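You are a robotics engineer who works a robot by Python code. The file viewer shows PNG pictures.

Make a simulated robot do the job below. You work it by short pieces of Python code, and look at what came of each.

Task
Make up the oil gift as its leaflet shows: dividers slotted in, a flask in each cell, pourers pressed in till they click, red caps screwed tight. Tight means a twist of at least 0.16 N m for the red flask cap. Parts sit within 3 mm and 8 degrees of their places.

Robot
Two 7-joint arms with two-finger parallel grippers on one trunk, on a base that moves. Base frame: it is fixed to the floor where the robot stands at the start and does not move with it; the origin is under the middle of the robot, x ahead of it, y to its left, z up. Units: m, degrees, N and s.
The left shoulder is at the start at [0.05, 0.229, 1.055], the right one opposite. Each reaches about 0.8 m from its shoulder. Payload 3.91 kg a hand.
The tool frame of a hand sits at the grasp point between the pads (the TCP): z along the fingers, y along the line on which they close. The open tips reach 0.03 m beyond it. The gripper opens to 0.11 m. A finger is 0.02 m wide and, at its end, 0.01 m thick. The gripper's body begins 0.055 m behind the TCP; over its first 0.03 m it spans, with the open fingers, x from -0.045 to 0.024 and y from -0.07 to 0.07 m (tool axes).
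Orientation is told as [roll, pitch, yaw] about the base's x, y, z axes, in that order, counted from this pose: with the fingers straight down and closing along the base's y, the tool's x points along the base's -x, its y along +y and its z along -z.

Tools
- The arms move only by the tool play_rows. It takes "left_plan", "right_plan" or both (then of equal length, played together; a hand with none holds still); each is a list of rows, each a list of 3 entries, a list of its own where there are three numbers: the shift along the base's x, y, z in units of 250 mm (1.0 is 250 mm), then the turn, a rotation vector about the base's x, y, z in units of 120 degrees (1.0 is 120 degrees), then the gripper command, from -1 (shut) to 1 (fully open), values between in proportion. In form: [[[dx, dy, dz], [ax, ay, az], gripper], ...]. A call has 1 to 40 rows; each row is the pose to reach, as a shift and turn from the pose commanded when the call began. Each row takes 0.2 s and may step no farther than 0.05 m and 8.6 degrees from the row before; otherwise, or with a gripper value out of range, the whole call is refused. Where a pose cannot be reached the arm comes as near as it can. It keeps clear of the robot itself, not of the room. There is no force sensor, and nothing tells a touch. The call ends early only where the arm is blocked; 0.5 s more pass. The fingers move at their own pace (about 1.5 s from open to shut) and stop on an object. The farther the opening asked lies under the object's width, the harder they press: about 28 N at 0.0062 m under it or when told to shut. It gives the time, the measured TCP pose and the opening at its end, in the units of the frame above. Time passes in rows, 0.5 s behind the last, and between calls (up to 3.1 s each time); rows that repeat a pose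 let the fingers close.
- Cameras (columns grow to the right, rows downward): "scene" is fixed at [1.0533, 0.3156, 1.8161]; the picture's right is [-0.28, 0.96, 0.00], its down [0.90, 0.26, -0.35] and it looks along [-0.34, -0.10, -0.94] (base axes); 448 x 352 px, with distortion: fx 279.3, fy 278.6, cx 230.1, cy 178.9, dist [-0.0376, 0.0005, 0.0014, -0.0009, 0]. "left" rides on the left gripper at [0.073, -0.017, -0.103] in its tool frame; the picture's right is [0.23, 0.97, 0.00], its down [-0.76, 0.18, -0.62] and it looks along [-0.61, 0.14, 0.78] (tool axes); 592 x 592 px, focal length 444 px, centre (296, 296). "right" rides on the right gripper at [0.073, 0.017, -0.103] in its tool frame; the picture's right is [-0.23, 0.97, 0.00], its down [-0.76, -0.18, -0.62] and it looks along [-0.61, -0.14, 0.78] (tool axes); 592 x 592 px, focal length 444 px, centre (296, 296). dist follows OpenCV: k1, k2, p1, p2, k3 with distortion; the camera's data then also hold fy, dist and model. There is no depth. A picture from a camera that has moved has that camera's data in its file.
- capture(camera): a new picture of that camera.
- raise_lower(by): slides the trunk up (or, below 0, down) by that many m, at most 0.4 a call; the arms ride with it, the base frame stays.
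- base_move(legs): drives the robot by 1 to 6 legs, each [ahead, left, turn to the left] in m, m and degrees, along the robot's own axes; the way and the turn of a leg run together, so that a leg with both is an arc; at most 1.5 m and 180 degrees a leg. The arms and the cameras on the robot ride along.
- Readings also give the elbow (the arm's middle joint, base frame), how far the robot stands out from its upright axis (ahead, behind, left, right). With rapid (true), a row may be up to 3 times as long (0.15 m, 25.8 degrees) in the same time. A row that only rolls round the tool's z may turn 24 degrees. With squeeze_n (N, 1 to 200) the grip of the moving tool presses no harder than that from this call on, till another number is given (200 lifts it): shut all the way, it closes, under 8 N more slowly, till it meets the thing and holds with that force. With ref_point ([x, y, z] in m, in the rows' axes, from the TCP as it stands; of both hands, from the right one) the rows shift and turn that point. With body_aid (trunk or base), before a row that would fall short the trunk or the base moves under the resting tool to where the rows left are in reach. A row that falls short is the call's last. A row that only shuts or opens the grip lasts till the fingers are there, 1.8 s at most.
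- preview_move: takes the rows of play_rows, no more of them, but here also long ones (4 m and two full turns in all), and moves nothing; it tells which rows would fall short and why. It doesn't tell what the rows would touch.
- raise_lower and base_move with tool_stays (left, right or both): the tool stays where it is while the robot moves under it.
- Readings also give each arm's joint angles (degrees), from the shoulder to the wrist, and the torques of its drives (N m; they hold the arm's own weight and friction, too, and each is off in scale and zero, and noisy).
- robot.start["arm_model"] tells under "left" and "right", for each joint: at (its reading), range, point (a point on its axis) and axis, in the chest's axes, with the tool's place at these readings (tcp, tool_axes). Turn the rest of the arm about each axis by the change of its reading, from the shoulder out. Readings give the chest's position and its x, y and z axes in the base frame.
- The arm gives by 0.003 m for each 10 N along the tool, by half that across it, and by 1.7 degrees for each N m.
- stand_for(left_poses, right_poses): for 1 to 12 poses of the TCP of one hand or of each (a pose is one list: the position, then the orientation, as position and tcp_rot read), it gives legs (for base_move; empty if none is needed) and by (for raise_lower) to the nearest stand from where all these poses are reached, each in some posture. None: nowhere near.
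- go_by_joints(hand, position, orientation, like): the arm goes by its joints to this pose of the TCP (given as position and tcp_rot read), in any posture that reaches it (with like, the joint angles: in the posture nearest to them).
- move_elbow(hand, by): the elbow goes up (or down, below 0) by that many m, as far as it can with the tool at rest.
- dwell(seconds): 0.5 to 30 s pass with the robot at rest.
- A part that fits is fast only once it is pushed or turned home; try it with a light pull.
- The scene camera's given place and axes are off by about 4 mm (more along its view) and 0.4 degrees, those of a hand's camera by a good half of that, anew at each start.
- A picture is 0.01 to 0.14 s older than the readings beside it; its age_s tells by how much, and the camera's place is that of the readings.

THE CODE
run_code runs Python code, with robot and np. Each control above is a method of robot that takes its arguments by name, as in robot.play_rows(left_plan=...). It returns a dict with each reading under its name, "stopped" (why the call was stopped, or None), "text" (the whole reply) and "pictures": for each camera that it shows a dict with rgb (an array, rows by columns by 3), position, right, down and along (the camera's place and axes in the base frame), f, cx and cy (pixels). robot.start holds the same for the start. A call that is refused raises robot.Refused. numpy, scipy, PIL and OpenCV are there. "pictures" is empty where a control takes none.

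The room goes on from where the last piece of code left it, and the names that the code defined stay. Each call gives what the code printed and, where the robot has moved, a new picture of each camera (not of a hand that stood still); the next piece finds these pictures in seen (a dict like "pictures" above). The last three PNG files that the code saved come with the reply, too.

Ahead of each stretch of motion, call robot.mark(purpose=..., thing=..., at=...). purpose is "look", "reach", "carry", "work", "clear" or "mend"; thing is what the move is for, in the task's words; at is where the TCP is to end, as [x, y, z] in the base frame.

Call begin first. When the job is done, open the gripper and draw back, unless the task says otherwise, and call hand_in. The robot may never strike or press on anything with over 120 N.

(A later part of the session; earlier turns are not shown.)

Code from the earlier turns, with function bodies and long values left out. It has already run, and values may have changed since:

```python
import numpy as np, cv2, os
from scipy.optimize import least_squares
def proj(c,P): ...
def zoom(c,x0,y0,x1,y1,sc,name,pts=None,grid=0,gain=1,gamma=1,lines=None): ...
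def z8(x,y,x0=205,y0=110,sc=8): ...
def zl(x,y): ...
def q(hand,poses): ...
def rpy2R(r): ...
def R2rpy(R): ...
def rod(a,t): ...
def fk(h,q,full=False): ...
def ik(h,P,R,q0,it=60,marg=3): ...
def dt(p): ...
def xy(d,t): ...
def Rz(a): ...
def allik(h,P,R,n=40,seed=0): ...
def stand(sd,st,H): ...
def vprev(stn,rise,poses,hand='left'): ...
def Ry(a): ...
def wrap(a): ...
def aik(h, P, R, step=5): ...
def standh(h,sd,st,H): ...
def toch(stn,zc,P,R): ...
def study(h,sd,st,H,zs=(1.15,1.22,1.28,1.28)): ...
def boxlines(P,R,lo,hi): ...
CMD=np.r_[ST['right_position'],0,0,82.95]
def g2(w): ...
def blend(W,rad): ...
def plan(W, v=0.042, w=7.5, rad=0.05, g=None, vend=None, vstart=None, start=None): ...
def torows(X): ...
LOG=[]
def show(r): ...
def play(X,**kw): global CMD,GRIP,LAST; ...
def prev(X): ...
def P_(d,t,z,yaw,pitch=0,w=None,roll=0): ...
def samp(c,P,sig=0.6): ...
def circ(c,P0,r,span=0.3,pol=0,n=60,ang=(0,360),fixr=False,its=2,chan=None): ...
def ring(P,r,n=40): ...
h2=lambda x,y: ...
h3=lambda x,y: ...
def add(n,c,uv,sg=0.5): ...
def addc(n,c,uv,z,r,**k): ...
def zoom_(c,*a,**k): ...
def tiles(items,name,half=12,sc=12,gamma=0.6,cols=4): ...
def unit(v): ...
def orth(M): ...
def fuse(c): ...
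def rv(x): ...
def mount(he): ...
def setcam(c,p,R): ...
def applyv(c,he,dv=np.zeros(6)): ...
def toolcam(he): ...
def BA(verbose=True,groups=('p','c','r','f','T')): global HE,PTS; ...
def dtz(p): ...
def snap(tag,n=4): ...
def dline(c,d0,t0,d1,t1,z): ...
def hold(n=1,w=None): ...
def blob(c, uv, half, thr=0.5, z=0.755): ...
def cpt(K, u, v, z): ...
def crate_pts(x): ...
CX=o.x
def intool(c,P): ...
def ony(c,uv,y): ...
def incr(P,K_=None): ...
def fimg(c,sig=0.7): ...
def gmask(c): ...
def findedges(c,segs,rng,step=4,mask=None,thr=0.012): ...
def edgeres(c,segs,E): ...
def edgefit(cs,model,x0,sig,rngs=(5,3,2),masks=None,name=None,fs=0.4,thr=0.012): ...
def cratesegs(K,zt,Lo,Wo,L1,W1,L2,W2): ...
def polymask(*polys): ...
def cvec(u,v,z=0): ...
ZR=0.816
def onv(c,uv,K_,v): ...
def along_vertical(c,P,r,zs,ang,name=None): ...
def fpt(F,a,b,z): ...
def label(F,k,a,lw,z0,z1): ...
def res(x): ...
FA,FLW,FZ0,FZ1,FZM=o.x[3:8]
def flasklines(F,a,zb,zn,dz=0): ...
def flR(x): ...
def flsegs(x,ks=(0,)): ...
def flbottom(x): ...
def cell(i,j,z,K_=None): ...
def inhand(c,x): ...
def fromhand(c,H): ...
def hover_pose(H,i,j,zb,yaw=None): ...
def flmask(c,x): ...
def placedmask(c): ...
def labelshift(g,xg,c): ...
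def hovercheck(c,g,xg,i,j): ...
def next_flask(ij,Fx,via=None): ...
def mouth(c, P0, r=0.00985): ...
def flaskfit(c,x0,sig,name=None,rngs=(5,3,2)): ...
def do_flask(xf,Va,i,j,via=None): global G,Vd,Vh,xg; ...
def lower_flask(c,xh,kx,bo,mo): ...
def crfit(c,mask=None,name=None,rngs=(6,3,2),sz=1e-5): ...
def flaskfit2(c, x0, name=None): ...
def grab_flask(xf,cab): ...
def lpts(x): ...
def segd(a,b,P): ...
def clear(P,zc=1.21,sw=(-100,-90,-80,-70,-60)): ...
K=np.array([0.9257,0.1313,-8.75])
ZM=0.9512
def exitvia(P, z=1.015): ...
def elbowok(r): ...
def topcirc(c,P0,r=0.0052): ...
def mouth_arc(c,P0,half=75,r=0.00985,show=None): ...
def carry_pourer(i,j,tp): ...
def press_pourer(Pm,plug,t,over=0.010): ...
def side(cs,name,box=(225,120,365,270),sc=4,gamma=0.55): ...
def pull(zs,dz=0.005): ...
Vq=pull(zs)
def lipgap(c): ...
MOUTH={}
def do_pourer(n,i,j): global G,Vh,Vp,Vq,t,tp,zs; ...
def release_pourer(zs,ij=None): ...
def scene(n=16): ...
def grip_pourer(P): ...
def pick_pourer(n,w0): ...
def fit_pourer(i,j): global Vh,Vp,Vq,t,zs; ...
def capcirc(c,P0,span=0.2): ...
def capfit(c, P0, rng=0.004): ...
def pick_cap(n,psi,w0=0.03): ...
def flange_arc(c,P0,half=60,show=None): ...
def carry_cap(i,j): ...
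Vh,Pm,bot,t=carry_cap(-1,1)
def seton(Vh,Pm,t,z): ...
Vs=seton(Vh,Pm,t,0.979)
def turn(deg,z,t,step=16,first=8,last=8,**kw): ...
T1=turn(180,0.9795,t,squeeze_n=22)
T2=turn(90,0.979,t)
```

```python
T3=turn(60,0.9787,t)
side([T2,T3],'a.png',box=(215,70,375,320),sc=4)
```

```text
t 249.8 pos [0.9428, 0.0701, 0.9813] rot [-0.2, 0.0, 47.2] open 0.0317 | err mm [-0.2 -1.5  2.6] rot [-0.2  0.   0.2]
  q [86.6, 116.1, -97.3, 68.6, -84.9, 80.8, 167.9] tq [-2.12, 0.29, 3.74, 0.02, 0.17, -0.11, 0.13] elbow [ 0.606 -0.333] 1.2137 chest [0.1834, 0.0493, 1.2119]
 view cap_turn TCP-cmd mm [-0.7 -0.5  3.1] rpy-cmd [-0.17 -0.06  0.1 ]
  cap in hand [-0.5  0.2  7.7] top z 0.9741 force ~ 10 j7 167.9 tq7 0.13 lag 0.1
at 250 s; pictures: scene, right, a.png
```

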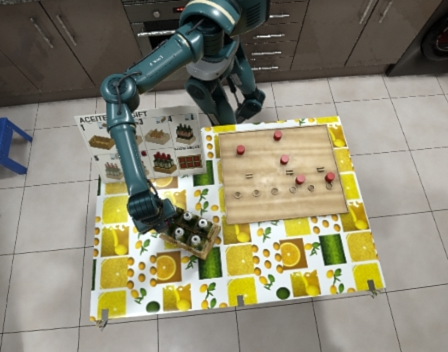

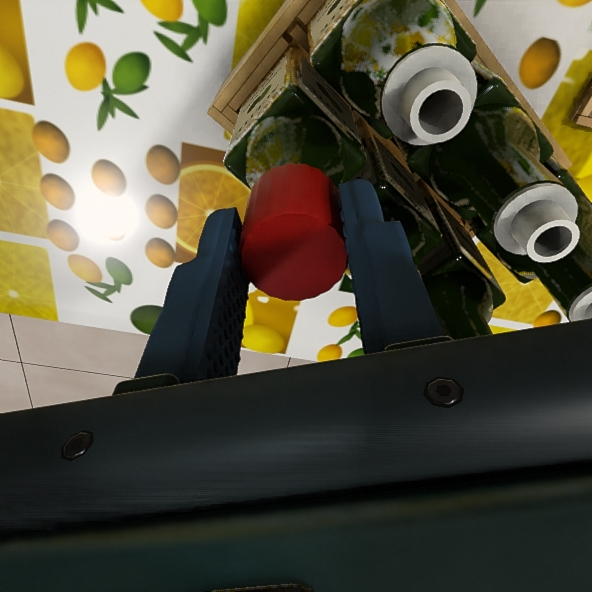

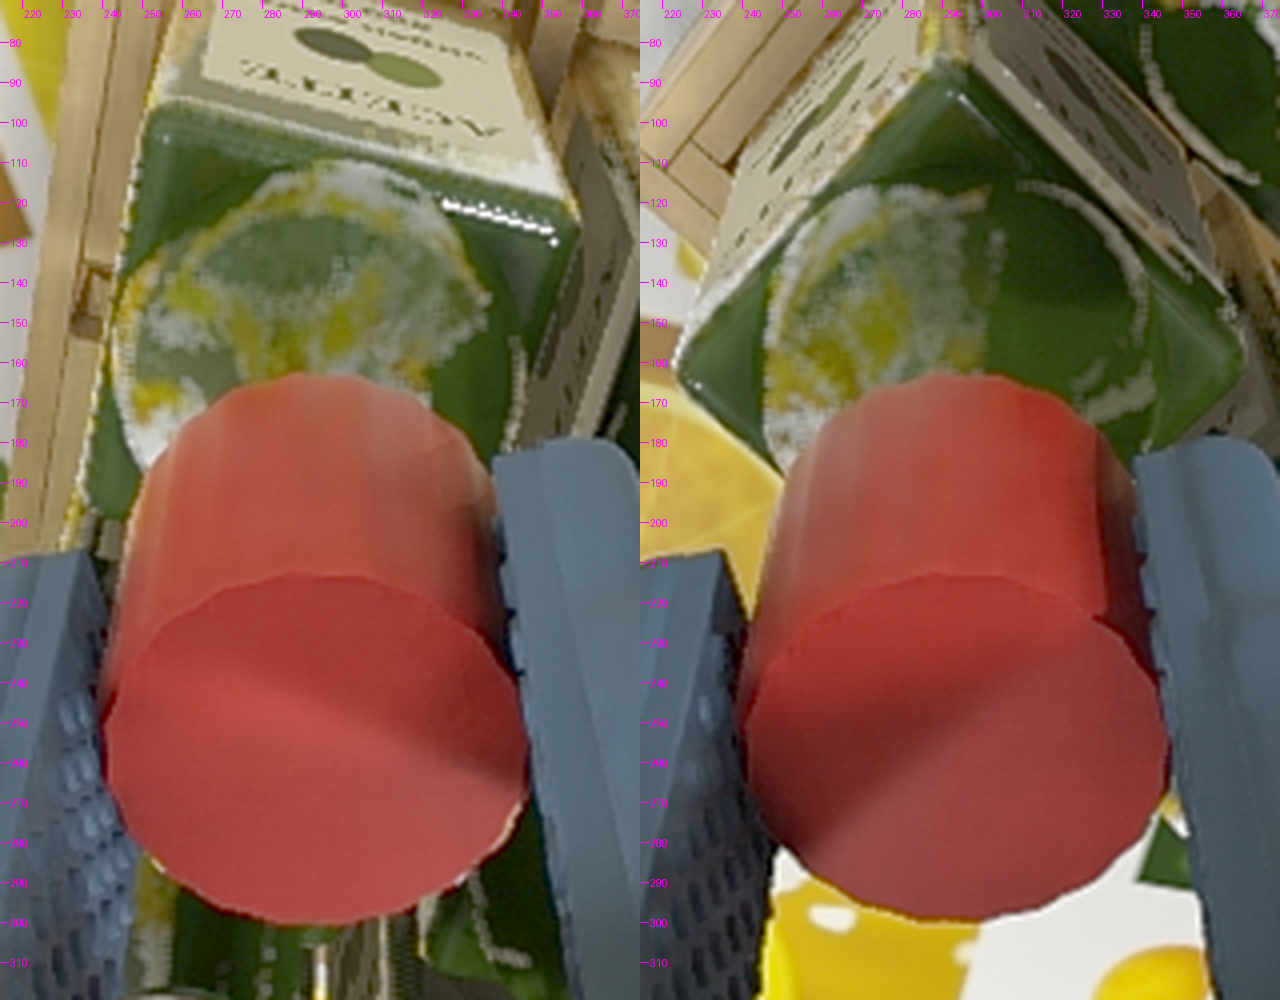

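```python
def regrip(deg,z,t):
    n0=CMD.copy();ax=n0[:2]+(rpy2R(n0[3:])@[t[0],0,0])[:2]
    A=np.r_[n0,0.042];A[2]=z;X=[A]
    play(X)
    d=[];rem=deg
    while rem>1e-6:
        s_=min(23,12+len(d)*6,max(10,rem*0.55),rem);d.append(s_);rem-=s_
    X=[np.r_[n0[:2]+(ax-n0[:2])*k/deg,z,0,0,n0[5]+k,0.042] for k in np.cumsum(d)]
    Z=X[-1].copy();Z[6]=0
    play(X+[Z]*3);c=snap('cap_regrip');Pp,rr,qv=capfit(c,c['tP']+c['tR']@t);t2=intool(c,Pp);print('  cap in hand',(t2*1000).round(1));return c
T4=regrip(330,0.9815,t)
t0=np.array([0,0,t[2]])
T5=turn(90,0.978,t0)
side([T4,T5],'a.png',box=(215,70,375,320),sc=4)
```

```text
t 250.5 pos [0.943, 0.0723, 0.9798] rot [-0.2, 0.0, 47.2] open 0.0416 | err mm [-0.   0.7 -1.7] rot [-0.2  0.   0.2]
  q [86.4, 116.0, -97.2, 68.5, -84.8, 80.9, 167.9] tq [-2.01, 2.53, 5.46, 0.0, -0.09, 0.09, 0.08] elbow [ 0.606 -0.333] 1.2137 chest [0.1849, 0.0503, 1.211]
t 255.4 pos [0.9429, 0.0723, 0.9796] rot [0.2, -0.1, 17.1] open 0.0321 | err mm [-0.4  0.4 -1.9] rot [ 0.2 -0.1  0.1]
  q [92.1, 116.3, -98.9, 68.3, -88.2, 83.2, -162.2] tq [-1.4, 0.31, 5.42, 0.37, -0.01, 0.1, 0.03] elbow [ 0.609 -0.332] 1.2085 chest [0.1847, 0.0492, 1.2136]
 view cap_regrip TCP-cmd mm [-0.2  0.3 -1.1] rpy-cmd [ 0.14 -0.06  0.12]
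  cap in hand [0.9 0.4 7.7]
t 257.3 pos [0.9438, 0.0719, 0.9792] rot [0.3, 0.0, -73.3] open 0.0321 | err mm [0.5 0.  1.2] rot [ 0.3  0.  -0.3]
  q [90.9, 116.3, -99.1, 68.6, -87.4, 81.9, -71.7] tq [-2.2, 0.43, 3.84, 0.65, 0.21, 0.05, 0.06] elbow [ 0.605 -0.334] 1.2104 chest [0.1847, 0.0511, 1.2138]
 view cap_turn TCP-cmd mm [-0.2  0.1  1.7] rpy-cmd [ 0.28 -0.01 -0.24]
  cap in hand [0.9 0.5 7.7] top z 0.972 force ~ 6 j7 -71.7 tq7 0.06 lag -0.24
at 257 s; pictures: scene, right, a.png
```

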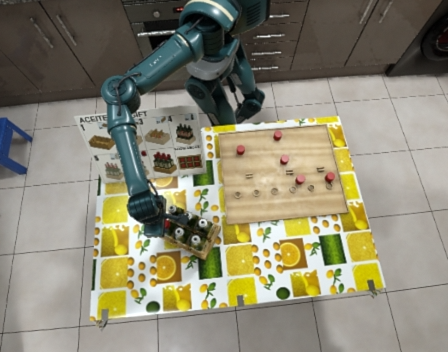

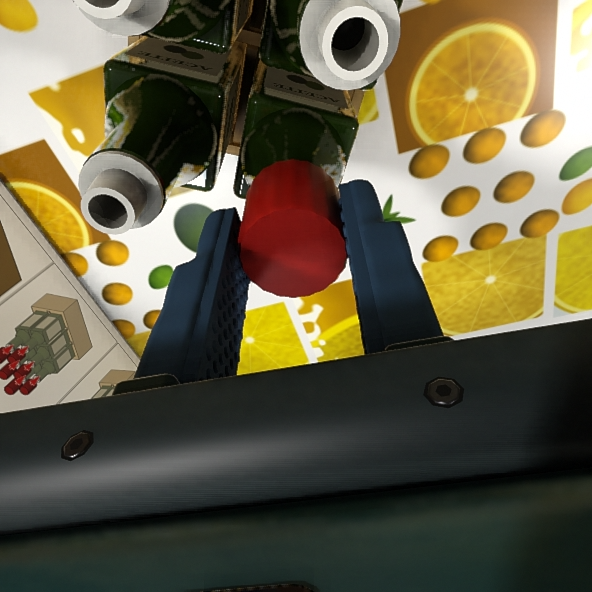

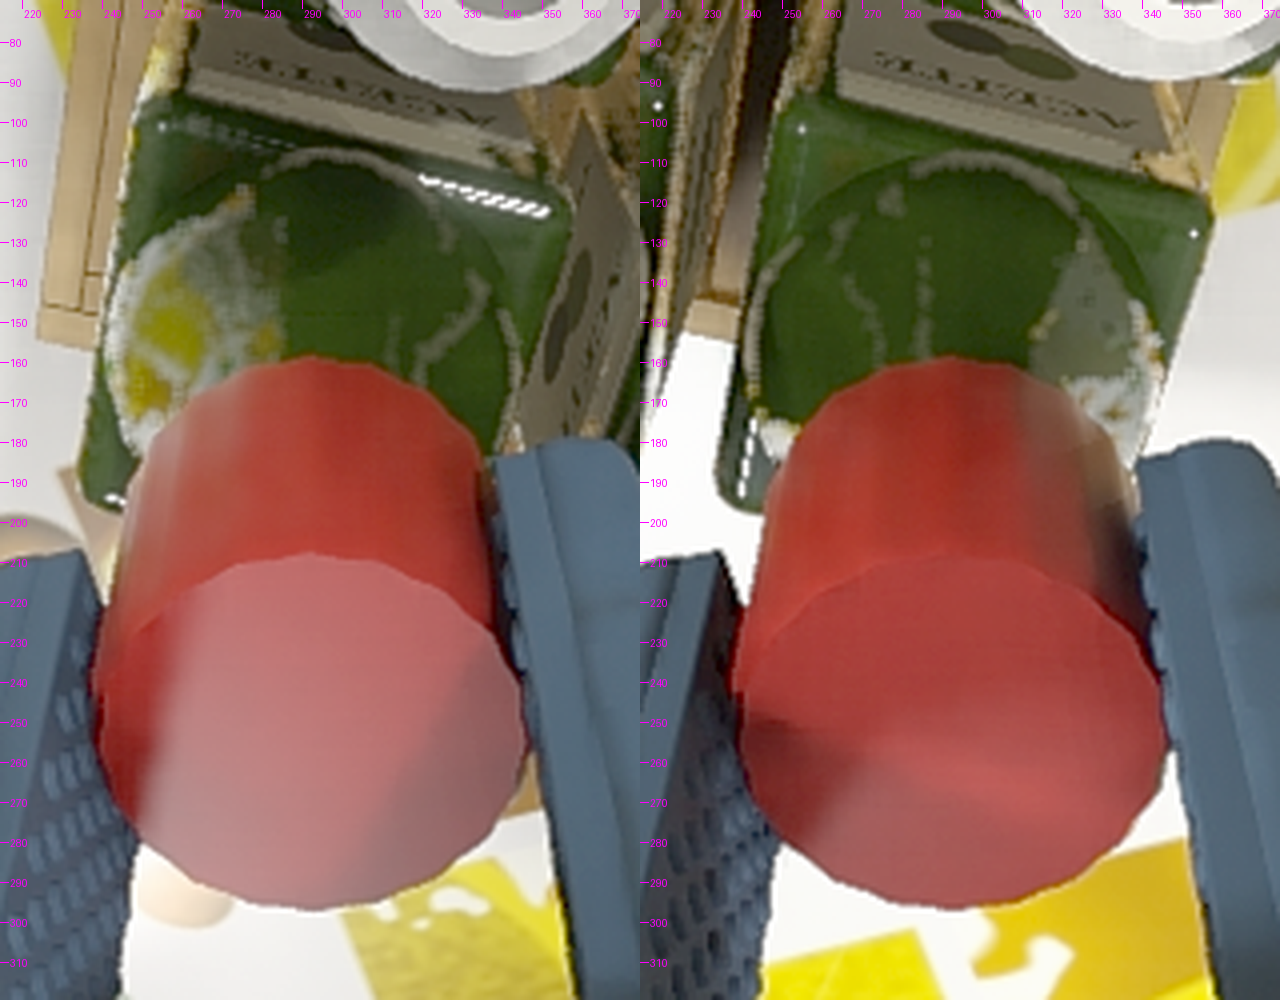

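```python
t1=np.array([0.0005,0,t[2]])
T6=turn(120,0.977,t1)
side([T5,T6],'a.png',box=(215,70,375,320),sc=4)
```

```text
t 259.5 pos [0.943, 0.0732, 0.9796] rot [0.1, 0.2, 167.1] open 0.032 | err mm [0.3 0.7 2.6] rot [0.1 0.2 0.1]
  q [88.7, 116.1, -98.3, 68.7, -86.2, 81.3, 48.3] tq [-1.95, 0.19, 4.34, 0.73, 0.14, -0.01, 0.07] elbow [ 0.608 -0.335] 1.2152 chest [0.1854, 0.05, 1.2119]
 view cap_turn TCP-cmd mm [0.2 0.  2.7] rpy-cmd [0.09 0.2  0.04]
  cap in hand [0.9 0.2 7.7] top z 0.972 force ~ 9 j7 48.3 tq7 0.07 lag 0.04
at 259 s; pictures: scene, right, a.png
```

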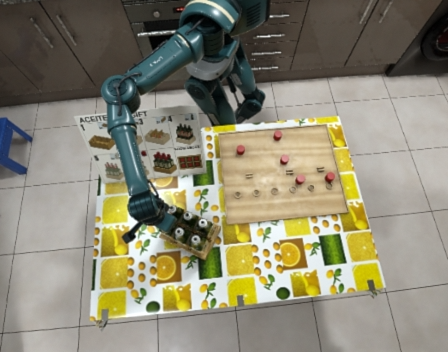

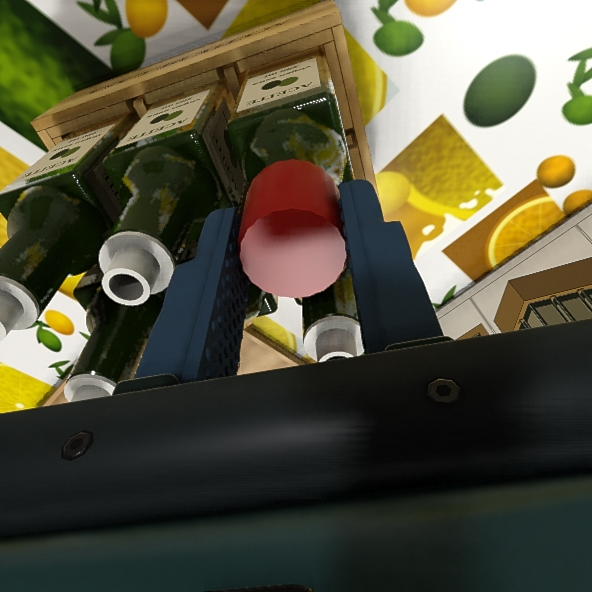

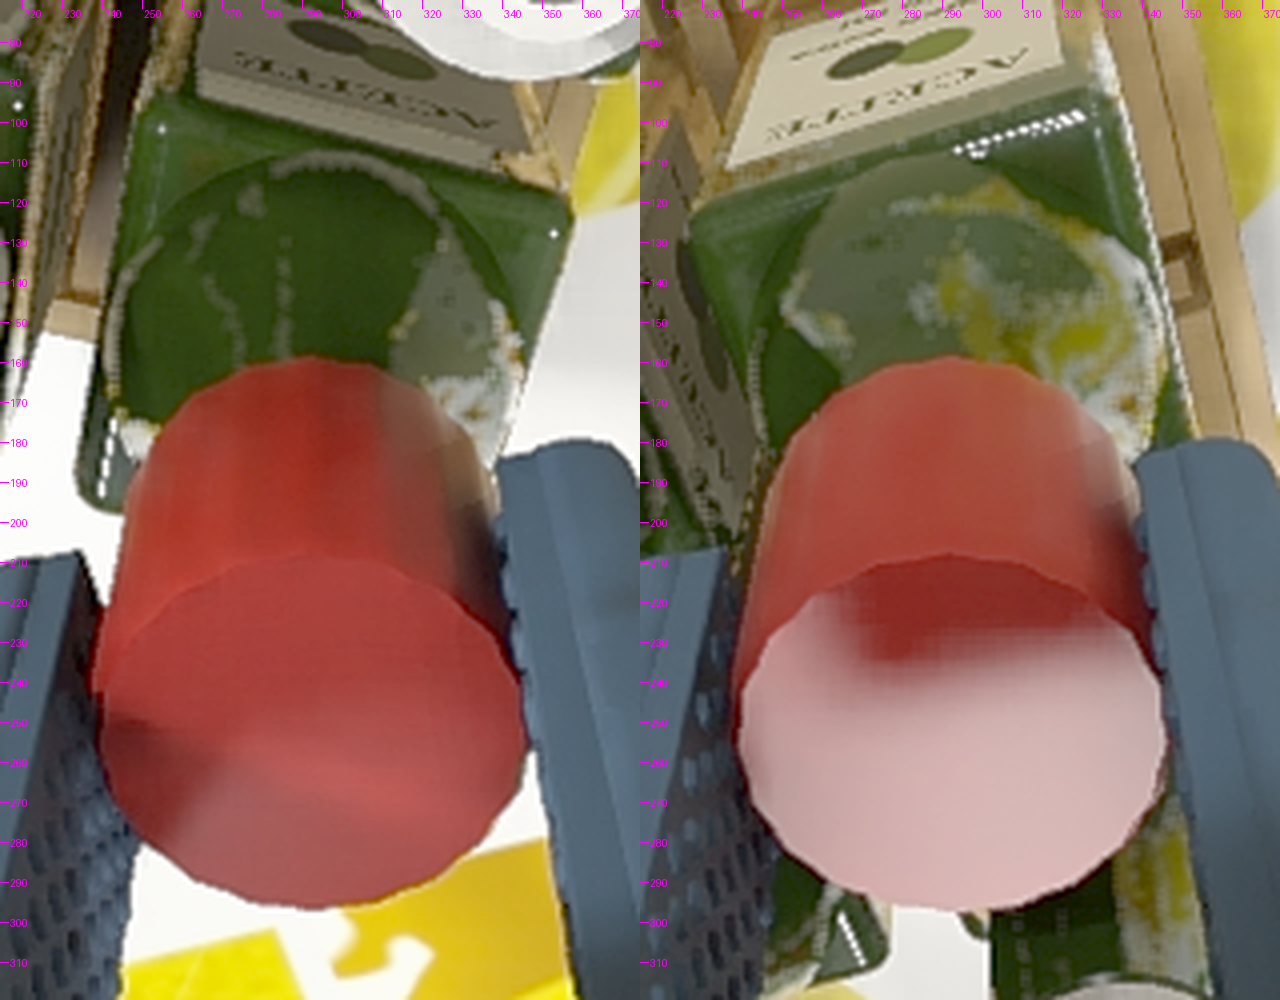

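```python
T7=turn(119,0.9762,t1)
side([T3,T7],'a.png',box=(195,0,485,320),sc=2)
side([Vs,T4],'b.png',box=(150,0,592,330),sc=2)
```

```text
t 261.6 pos [0.9427, 0.0722, 0.9773] rot [-0.2, -0.1, 48.1] open 0.032 | err mm [-0.8 -0.5  1.1] rot [-0.2 -0.1  0.1]
  q [85.8, 116.0, -97.8, 68.6, -84.1, 79.8, 166.8] tq [-2.15, 1.98, 4.04, -0.45, 0.21, 0.11, 0.1] elbow [ 0.612 -0.332] 1.218 chest [0.1854, 0.0501, 1.2115]
 view cap_turn TCP-cmd mm [-1.1 -0.4  1.7] rpy-cmd [-0.15 -0.11  0.13]
  cap in hand [0.8 0.2 7.7] top z 0.9702 force ~ 6 j7 166.8 tq7 0.1 lag 0.13
at 262 s; pictures: scene, right, a.png, b.png
```

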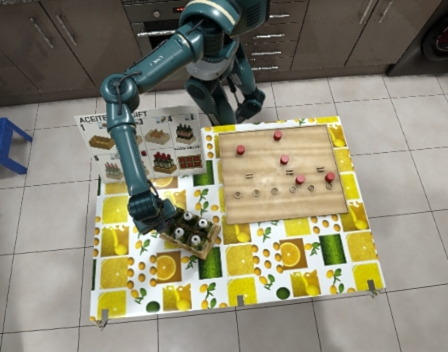

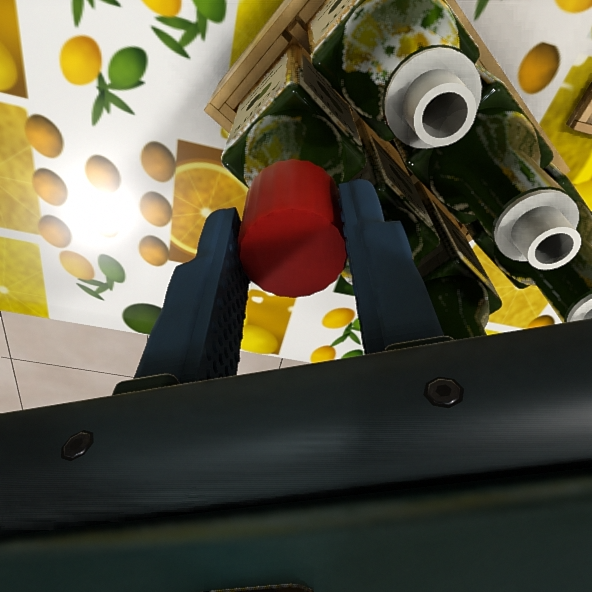

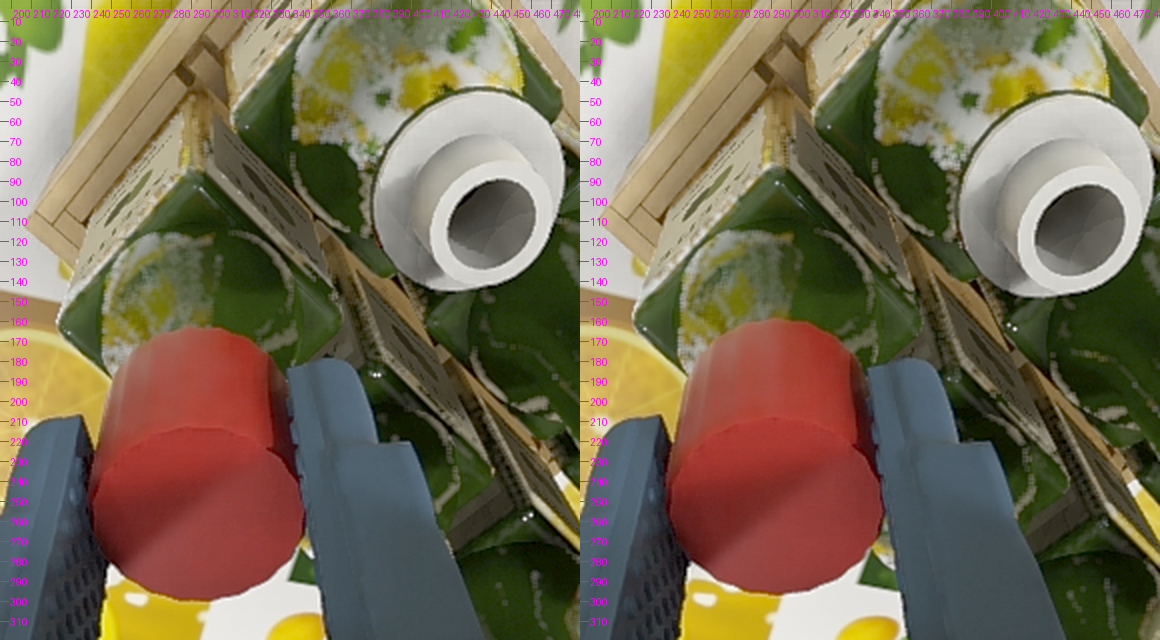

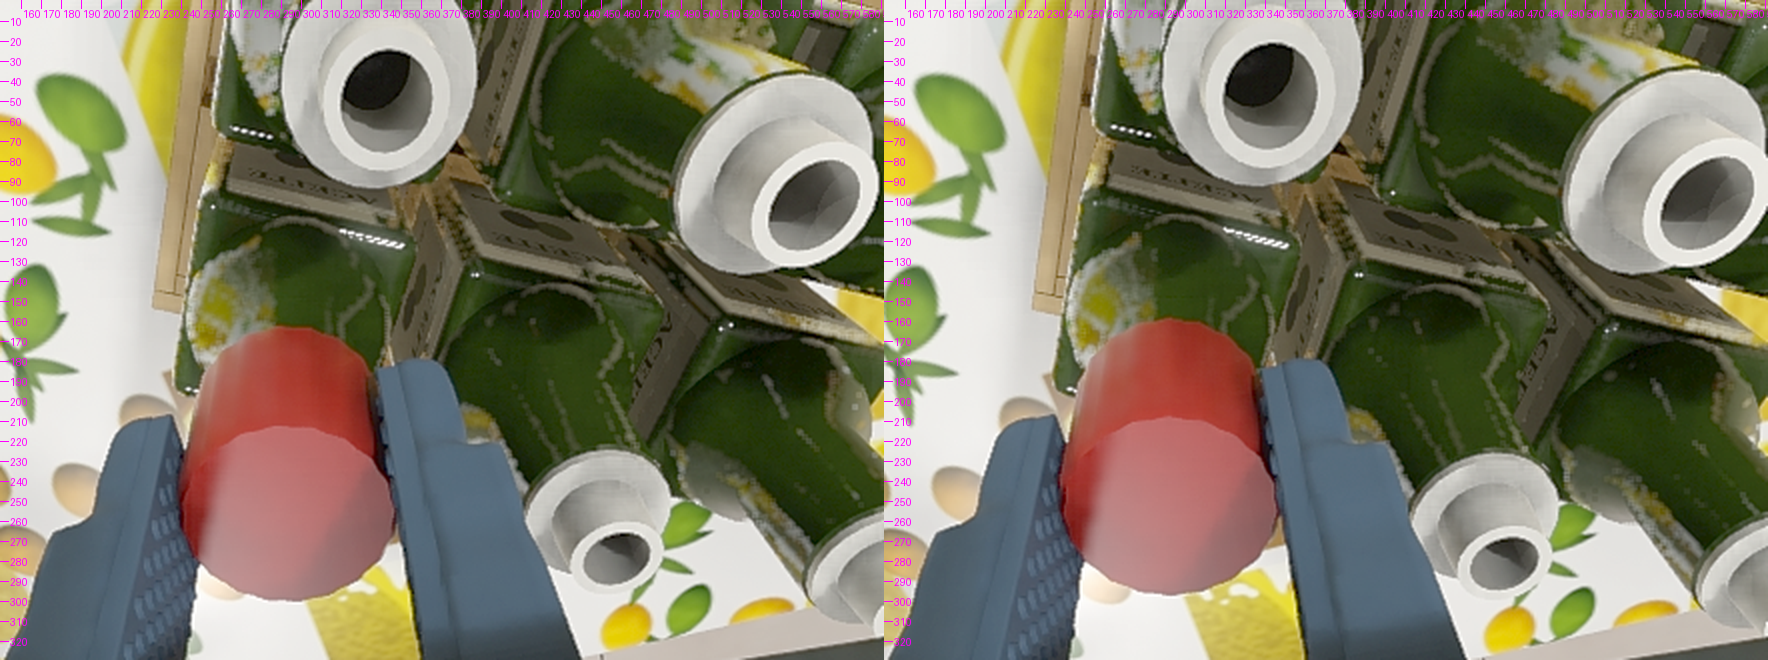

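```python
ZP=ZM+0.0137
def pourers(c,skip=()):
    out={}
    for i in (-1,0,1):
        for j in (-1,1):
            if (i,j) in skip: continue
            P0=np.r_[MOUTH[i,j][:2],ZP]
            if (P0-c['position'])@c['along']<0.03: continue
            uv=proj(c,P0)[0]
            if 25<uv[0]<567 and 25<uv[1]<385-uv[0]*.15 and not gmask(c)[int(uv[1]),int(uv[0])]:
                P,r,qv=circ(c,P0,0.0053,span=0.45,pol=1,its=3)
                if qv>0.8 and abs(r-0.0053)<0.0004: out[i,j]=(proj(c,P)[0],r)
    return out
VV=dict(Vh=Vh,Vs=Vs,T1=T1,T2=T2,T3=T3,T4=T4,T5=T5,T6=T6,T7=T7);OB={k:pourers(c,[(-1,1)]) for k,c in VV.items()}
keys=sorted({k for o in OB.values() for k in o});print({k:len(o) for k,o in OB.items()})
def res(x):
    P={k:np.r_[MOUTH[k][:2]+x[2*n:2*n+2]/1000,ZP] for n,k in enumerate(keys)};r=[x[:2*len(keys)]/1.0]
    for m,(k,c) in enumerate(VV.items()):
        d=x[2*len(keys)+3*m:][:3];r.append(d/[0.6,0.6,1.5 if k!='Vh' else 0.4])
        for kk,(uv,rr) in OB[k].items(): r.append((proj(c,P[kk]-d/1000)[0]-uv)/0.5)
    return np.concatenate(r)
o=least_squares(res,np.zeros(2*len(keys)+3*len(VV)))
for m,(k,c) in enumerate(VV.items()):
    d=o.x[2*len(keys)+3*m:][:3]
    Pp,rr,qv=capfit(c,c['tP']+c['tR']@t);P2,r2,q2=circ(c,Pp,0.0153,span=0.06,its=2,n=120)
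    print(k,len(OB[k]),d.round(1),'hand z',round(c['tP'][2]+d[2]/1000,4),'cap',(intool(c,P2)*1000).round(2),round(r2*1000,3),q2)
```

```text
{'Vh': 2, 'Vs': 2, 'T1': 0, 'T2': 1, 'T3': 2, 'T4': 2, 'T5': 2, 'T6': 0, 'T7': 2}
Vh 2 [-0.2 -0.8  0. ] hand z 1.0202 cap [-0.38  0.29  7.71] 15.33 0.9166666666666666
Vs 2 [-0.4  0.6 -0.7] hand z 0.9834 cap [-0.38  0.25  7.71] 15.365 0.8916666666666667
T1 0 [ 0.  0. -0.] hand z 0.9826 cap [-0.51  0.18  7.71] 15.408 0.875
T2 1 [ 0.1 -0.2 -1. ] hand z 0.9808 cap [-0.65  0.37  7.71] 15.472 0.8083333333333332
T3 2 [ 0.2  0.2 -1.1] hand z 0.9807 cap [-0.46  0.34  7.71] 15.344 0.7083333333333334
T4 2 [0.1 0.2 0.1] hand z 0.9806 cap [0.91 0.3  7.71] 15.377 0.8833333333333334
T5 2 [-0.2 -0.2 -0.7] hand z 0.979 cap [1.03 0.39 7.71] 15.436 0.6749999999999999
T6 0 [ 0. -0. -0.] hand z 0.9797 cap [0.77 0.25 7.71] 15.442 0.8916666666666667
T7 2 [ 0.4 -0.2 -0.2] hand z 0.9778 cap [0.96 0.37 7.7 ] 15.395 0.6833333333333333
at 262 s; pictures: none, as the robot has not moved
```

```python
T8=regrip(329,0.978,t1)
t1=intool(T8,capfit(T8,T8['tP']+T8['tR']@t)[0])*[0.7,0,1]
T9=turn(120,0.9752,t1)
```

```text
t 262.3 pos [0.9426, 0.0722, 0.9774] rot [-0.1, -0.1, 47.8] open 0.0419 | err mm [-0.9 -0.5 -0.6] rot [-0.1 -0.1 -0.2]
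  q [85.7, 116.0, -97.6, 68.7, -84.1, 79.9, 167.1] tq [-1.17, 2.57, 5.21, -0.34, -0.1, 0.11, -0.03] elbow [ 0.61  -0.333] 1.2188 chest [0.1858, 0.0502, 1.2115]
t 267.1 pos [0.9427, 0.0724, 0.977] rot [0.1, 0.1, 16.8] open 0.0319 | err mm [-0.5  0.1 -1. ] rot [ 0.1  0.1 -0.2]
  q [91.6, 116.2, -99.7, 68.4, -87.5, 82.0, -161.8] tq [-1.39, 0.08, 5.2, -0.17, 0.0, 0.11, 0.08] elbow [ 0.606 -0.334] 1.2073 chest [0.1846, 0.0498, 1.2159]
 view cap_regrip TCP-cmd mm [-0.8  0.3 -0.6] rpy-cmd [ 0.08  0.03 -0.17]
  cap in hand [0.6 0.2 7.7]
t 269.3 pos [0.943, 0.0711, 0.9756] rot [0.1, 0.3, -102.3] open 0.0323 | err mm [ 0.2 -0.9  0.4] rot [0.1 0.3 0.7]
  q [90.4, 116.3, -99.5, 68.4, -86.6, 81.1, -42.8] tq [-2.55, 0.72, 4.13, -0.09, 0.1, 0.4, 0.36] elbow [ 0.606 -0.334] 1.2087 chest [0.184, 0.0511, 1.2122]
 view cap_turn TCP-cmd mm [-0.2 -0.6  1. ] rpy-cmd [0.1  0.25 0.66]
  cap in hand [ 1.  -0.1  7.7] top z 0.9685 force ~ 3 j7 -42.8 tq7 0.36 lag 0.66
at 269 s; pictures: scene, right
```

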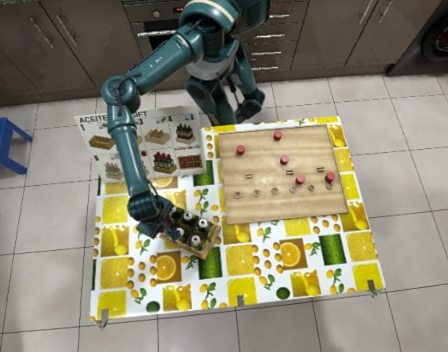

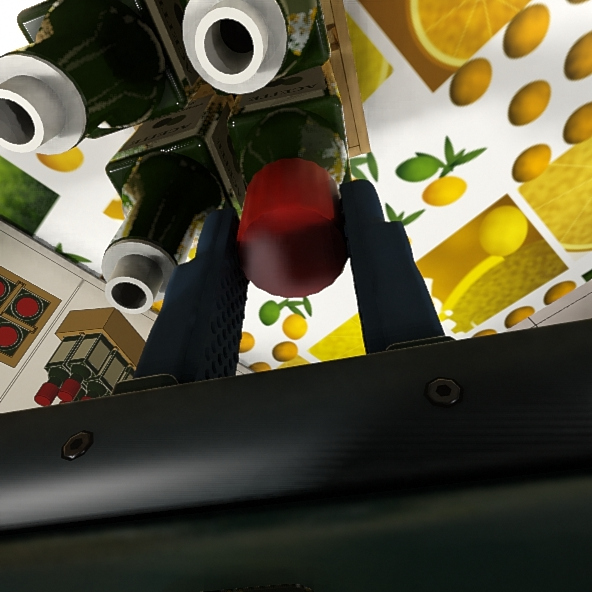

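```python
def shoulder(F,z,a=0.0228):
    c4=[fpt(F,*p,z) for p in [(-a,-a),(-a,a),(a,a),(a,-a)]];return [(c4[i]+(c4[(i+1)%4]-c4[i])*.1,c4[i]+(c4[(i+1)%4]-c4[i])*.9,'edge') for i in range(4)]
def labelyaw(c,i,j,xyp,name=None,ys=np.arange(-10,10.1,0.25)):
    # yaw of a flask in its cell from the top edge of the label(s) that face the camera
    d=c['position'][:2]-xyp;best=None;out=[]
    ks=[k for k in range(4) if (Rz(K[2]+90*k)@[-1,0,0])[:2]@d>0.035]
    for y in ys:
        sc=0
        for k in ks:
            G_=[xyp[0],xyp[1],K[2]+y+90*k];s_=np.linspace(-FLW+.001,FLW-.001,30);b=[]
            for off in np.arange(-.002,.0021,.0002):
                P=np.array([fpt(G_,-FA+off,q_,FZ1+0.004) for q_ in s_]);b.append((samp(c,P-[0,0,.0015])-samp(c,P+[0,0,.0015]))[:,2].mean())
            sc+=max(b)
        out.append(sc)
    y=ys[int(np.argmax(out))]
    if name:
        L=[proj(c,label([xyp[0],xyp[1],K[2]+y],k,FA,FLW,FZ0+.004,FZ1+.004)*2) for k in ks];zoom(c,200,20,400,220,5,name,gamma=0.5,lines=L)
    return float(y),round(float(max(out)),3),ks
for k,c in dict(T1=T1,T2=T2,T6=T6,T7=T7,T8=T8,T9=T9).items(): print(k,labelyaw(c,-1,1,c['tP'][:2],'a.png'))
S3=scene(16)
print(proj(S3,crate_pts(np.r_[K,CX[3:]])[:3]))
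zoom(S3,145,195,235,275,10,'b.png',lines=[proj(S3,[cpt(K,u,v,ZR) for u,v in [(.092,.0645),(.092,-.0645),(-.092,-.0645),(-.092,.0645),(.092,.0645)]])])
```

```text
T1 (-0.25, 0.205, [2])
T2 (-0.25, 0.111, [1])
T6 (-0.75, 0.194, [2])
T7 (-0.75, 0.33, [0, 1])
T8 (3.0, 0.111, [0])
T9 (-5.25, 0.279, [3])
[[219.9652 225.8141]
 [204.1299 259.3195]
 [157.7711 237.0625]]
at 269 s; pictures: a.png, b.png
```

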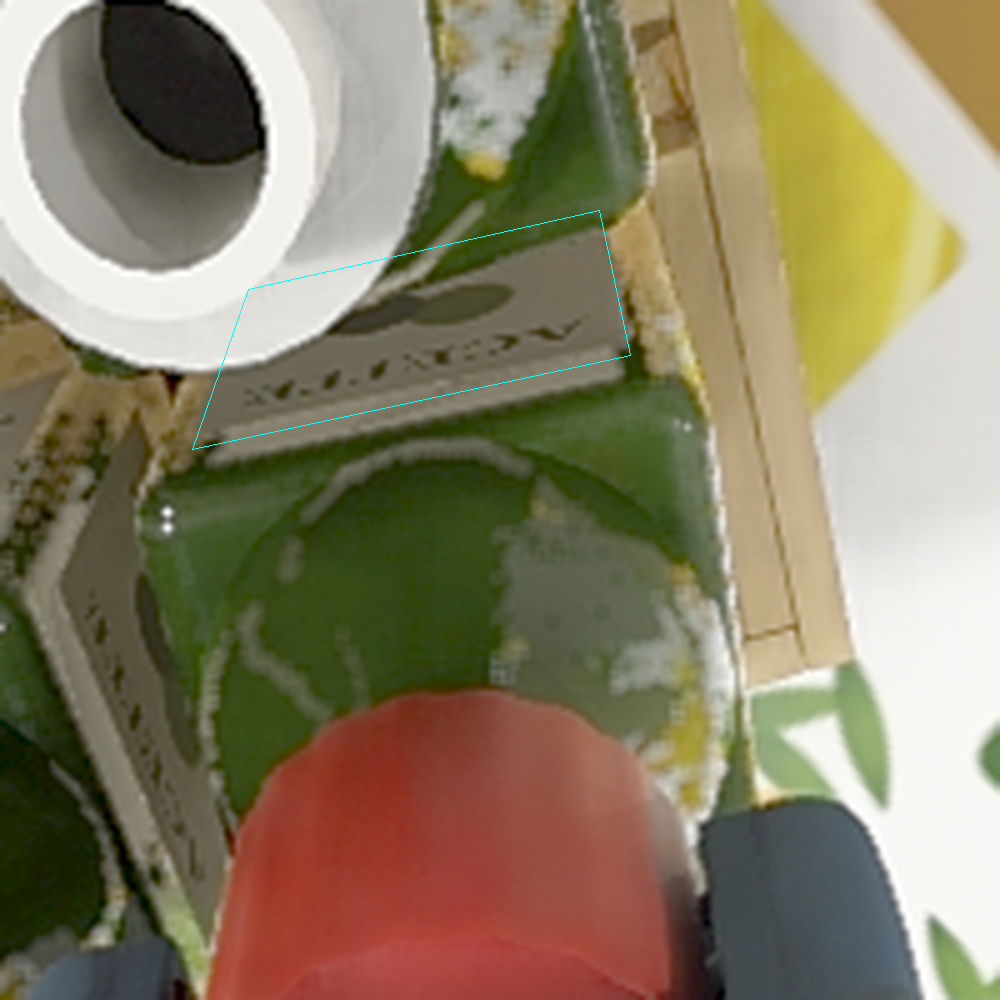

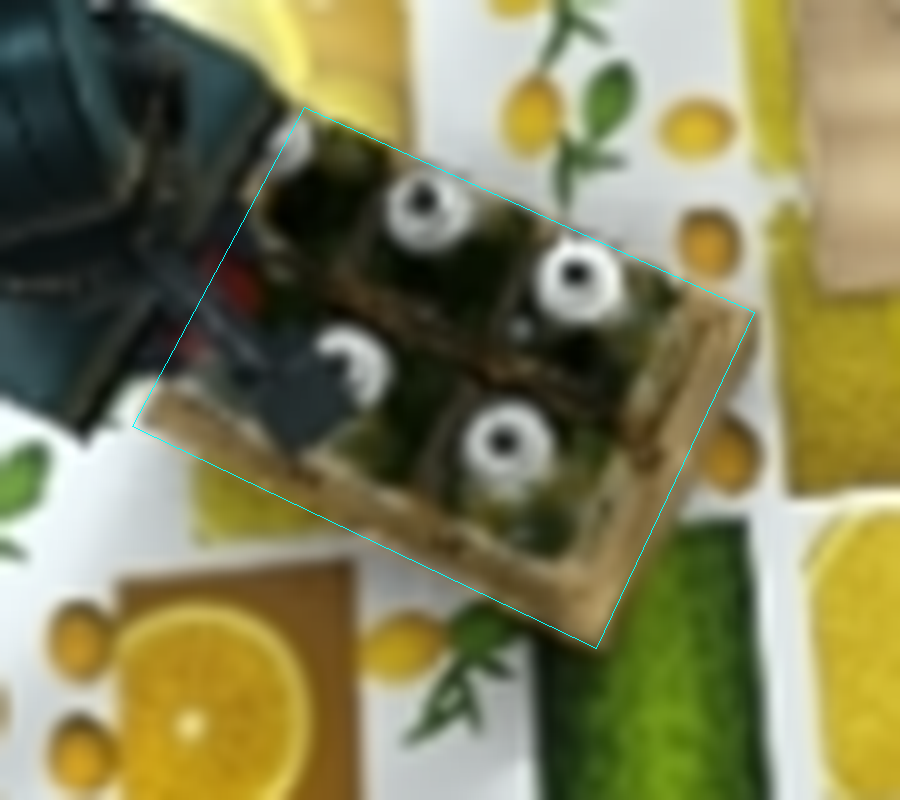

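```python
PLACED=[(i,j) for i in (-1,0,1) for j in (-1,1)]
for k,c in dict(T1=T1,T2=T2,T3=T3,T6=T6,T7=T7,T9=T9,Vq=Vq).items():
    x=crfit(c,placedmask(c),rngs=(4,2));Pc=capfit(c,c['tP']+c['tR']@t)[0];print(k,round(c['rpy'][2]),x,'cap rel cell',((incr(Pc,x[:3])-[-.0553,.0277,0])*1000).round(1)[:2])
```

```text
edgefit n 116 inliers 115 med 0.08
  crate [ 0.9245  0.1322 -8.8712  0.816 ]
T1 -163 [ 0.9245  0.1322 -8.8712  0.816 ] cap rel cell [-1.2 -0.2]
  edgefit n 170 inliers 155 med 0.17
  crate [ 0.9254  0.1321 -9.3412  0.816 ]
T2 107 [ 0.9254  0.1321 -9.3412  0.816 ] cap rel cell [-2.  -0.7]
  edgefit n 114 inliers 110 med 0.17
  crate [ 0.925   0.1318 -8.628   0.816 ]
T3 47 [ 0.925   0.1318 -8.628   0.816 ] cap rel cell [-1.7 -1.4]
  edgefit n 234 inliers 218 med 0.13
  crate [ 0.9249  0.1321 -8.8534  0.816 ]
T6 167 [ 0.9249  0.1321 -8.8534  0.816 ] cap rel cell [-1.2  0.1]
  edgefit n 95 inliers 92 med 0.12
  crate [ 0.9252  0.1321 -9.152   0.816 ]
T7 48 [ 0.9252  0.1321 -9.152   0.816 ] cap rel cell [-1.5 -1.9]
  edgefit n 72 inliers 63 med 0.15
  crate [ 0.9249  0.1312 -9.3736  0.816 ]
T9 -102 [ 0.9249  0.1312 -9.3736  0.816 ] cap rel cell [ 0.3 -0.5]
  edgefit n 228 inliers 198 med 0.13
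  crate [ 0.9256  0.1302 -8.7999  0.816 ]
Vq -30 [ 0.9256  0.1302 -8.7999  0.816 ] cap rel cell [107.2 -51.8]
at 269 s; pictures: none, as the robot has not moved
```

```python
def finish_cap(ij,back=4.5):
    A=np.r_[CMD,0];A[5]+=back;A[2]+=0.0012
    play([A]);c=snap('cap_square');print('  flask yaw',labelyaw(c,*ij,c['tP'][:2],'c.png'))
    robot.mark(purpose='clear',thing='red cap',at=[float(CMD[0]),float(CMD[1]),1.03])
    play(hold(1,0.042));return c
def pick_cap(n,psi,w0=0.042):
    P=PTS[n];robot.mark(purpose='reach',thing='red cap',at=[float(P[0]),float(P[1]),0.799])
    V=exitvia(P,1.025);y0=CMD[5];f=lambda u:[0,0,y0+(psi-y0)*u]
    X=plan([np.r_[CMD[:2],1.03,CMD[3:5],y0+(psi-y0)*0.05,w0],np.r_[V,f(0.35),0.048],np.r_[P[:2],0.86,f(0.95),0.048],np.r_[P[:2],0.7995,f(1),0.048]],rad=[0.025,0.06,0.035],w=8.2,vstart=0.008,vend=0.006);prev(X)
    r=play(X,squeeze_n=200);elbowok(r);c=snap('cap_open');Pm,rr,qv=capfit(c,P);t=intool(c,Pm);print('  cap in tool',(t*1000).round(1),rr,qv)
    assert abs(t[0])<0.004 and abs(t[1])<0.004
    big=np.hypot(t[0],t[1]-0.0003)>0.0015
    A=np.r_[CMD,0.040];A[:3]+=c['tR']@[t[0],t[1]-0.0003,0]*big
    Z=A.copy();Z[6]=0
    play(([A] if big else [])+[Z]*3);g=snap('cap_closed');Pm,rr,qv=capfit(g,g['tP']+g['tR']@[0,0,t[2]]);t=intool(g,Pm);print('  held',(t*1000).round(1),rr,qv)
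    assert 0.028<g['open']<0.034
    return g,t
Vf=finish_cap((-1,1))
G,tc_=pick_cap('c4',-35)
Vh,Pm,bot,t=carry_cap(-1,-1)
```

```text
t 269.9 pos [0.943, 0.0714, 0.9756] rot [0.1, 0.3, -98.8] open 0.0321 | err mm [ 0.2 -0.6 -0.8] rot [ 0.1  0.3 -0.3]
  q [90.1, 116.3, -99.4, 68.5, -86.4, 81.1, -46.4] tq [-1.31, 1.41, 4.98, 0.15, -0.22, 0.19, -0.09] elbow [ 0.606 -0.334] 1.2087 chest [0.1842, 0.0511, 1.2122]
 view cap_square TCP-cmd mm [-0.2 -0.4 -0.5] rpy-cmd [ 0.09  0.26 -0.31]
  flask yaw (-1.5, 0.265, [3])
t 270.5 pos [0.943, 0.0712, 0.9761] rot [0.1, 0.3, -98.8] open 0.0419 | err mm [ 0.2 -0.8 -0.3] rot [ 0.1  0.3 -0.3]
  q [90.0, 116.3, -99.3, 68.5, -86.4, 81.1, -46.4] tq [-1.61, 0.71, 5.18, -0.11, -0.05, 0.02, 0.06] elbow [ 0.605 -0.333] 1.2111 chest [0.1842, 0.051, 1.2122]
20 rows; every row is in reach
t 274.9 pos [0.6039, 0.4809, 0.798] rot [0.1, 0.3, -35.3] open 0.0471 | err mm [ 0.5 -0.5 -1.5] rot [ 0.1  0.3 -0.3]
  q [69.2, 52.8, -100.8, 76.8, -96.8, 60.5, -34.9] tq [12.39, 3.27, 4.68, 0.77, -0.16, -0.01, 0.05] elbow [ 0.713 -0.042] 1.1378 chest [0.1842, 0.0511, 1.2117]
  leaflet clearance (axis) 0.184 0.257
 view cap_open TCP-cmd mm [ 0.5 -0.4 -0.9] rpy-cmd [ 0.03  0.24 -0.24]
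  cap in tool [ 0.  -0.3  8. ] 0.0155 0.1170284217649425
t 275.8 pos [0.6037, 0.481, 0.7984] rot [0.1, 0.3, -35.3] open 0.0319 | err mm [ 0.3 -0.4 -1.1] rot [ 0.1  0.3 -0.3]
  q [69.3, 52.9, -100.7, 77.0, -96.8, 60.6, -34.9] tq [12.89, 3.97, 4.81, 0.3, -0.11, 0.05, 0.04] elbow [ 0.709 -0.042] 1.1371 chest [0.1842, 0.051, 1.2117]
 view cap_closed TCP-cmd mm [-0.4 -0.5 -0.2] rpy-cmd [ 0.06  0.29 -0.23]
  held [0.1 0.3 8. ] 0.0155 0.11260587301857562
20 rows; every row is in reach
t 280.2 pos [0.89, 0.0796, 1.0201] rot [0.1, 0.0, 27.0] open 0.0319 | err mm [-0.7 -0.6 -1.1] rot [0.1 0.  0. ]
  q [90.2, 124.2, -90.0, 86.2, -90.0, 90.1, -162.1] tq [-2.17, 0.67, 5.9, 0.83, 0.04, 0.13, 0.14] elbow [ 0.571 -0.359] 1.2098 chest [0.1845, 0.0502, 1.2095]
 view cap_hover TCP-cmd mm [-0.7 -0.7 -0.3] rpy-cmd [ 0.16  0.01 -0.03]
  held [-0.   0.1  8. ] 0.0155 0.09708782612866781
  neck off expected [-1.8 -0.7  0. ] 0.344 neck-cap [ -1.3  -0.  -27.2]
at 280 s; pictures: scene, right, c.png, a.png
```

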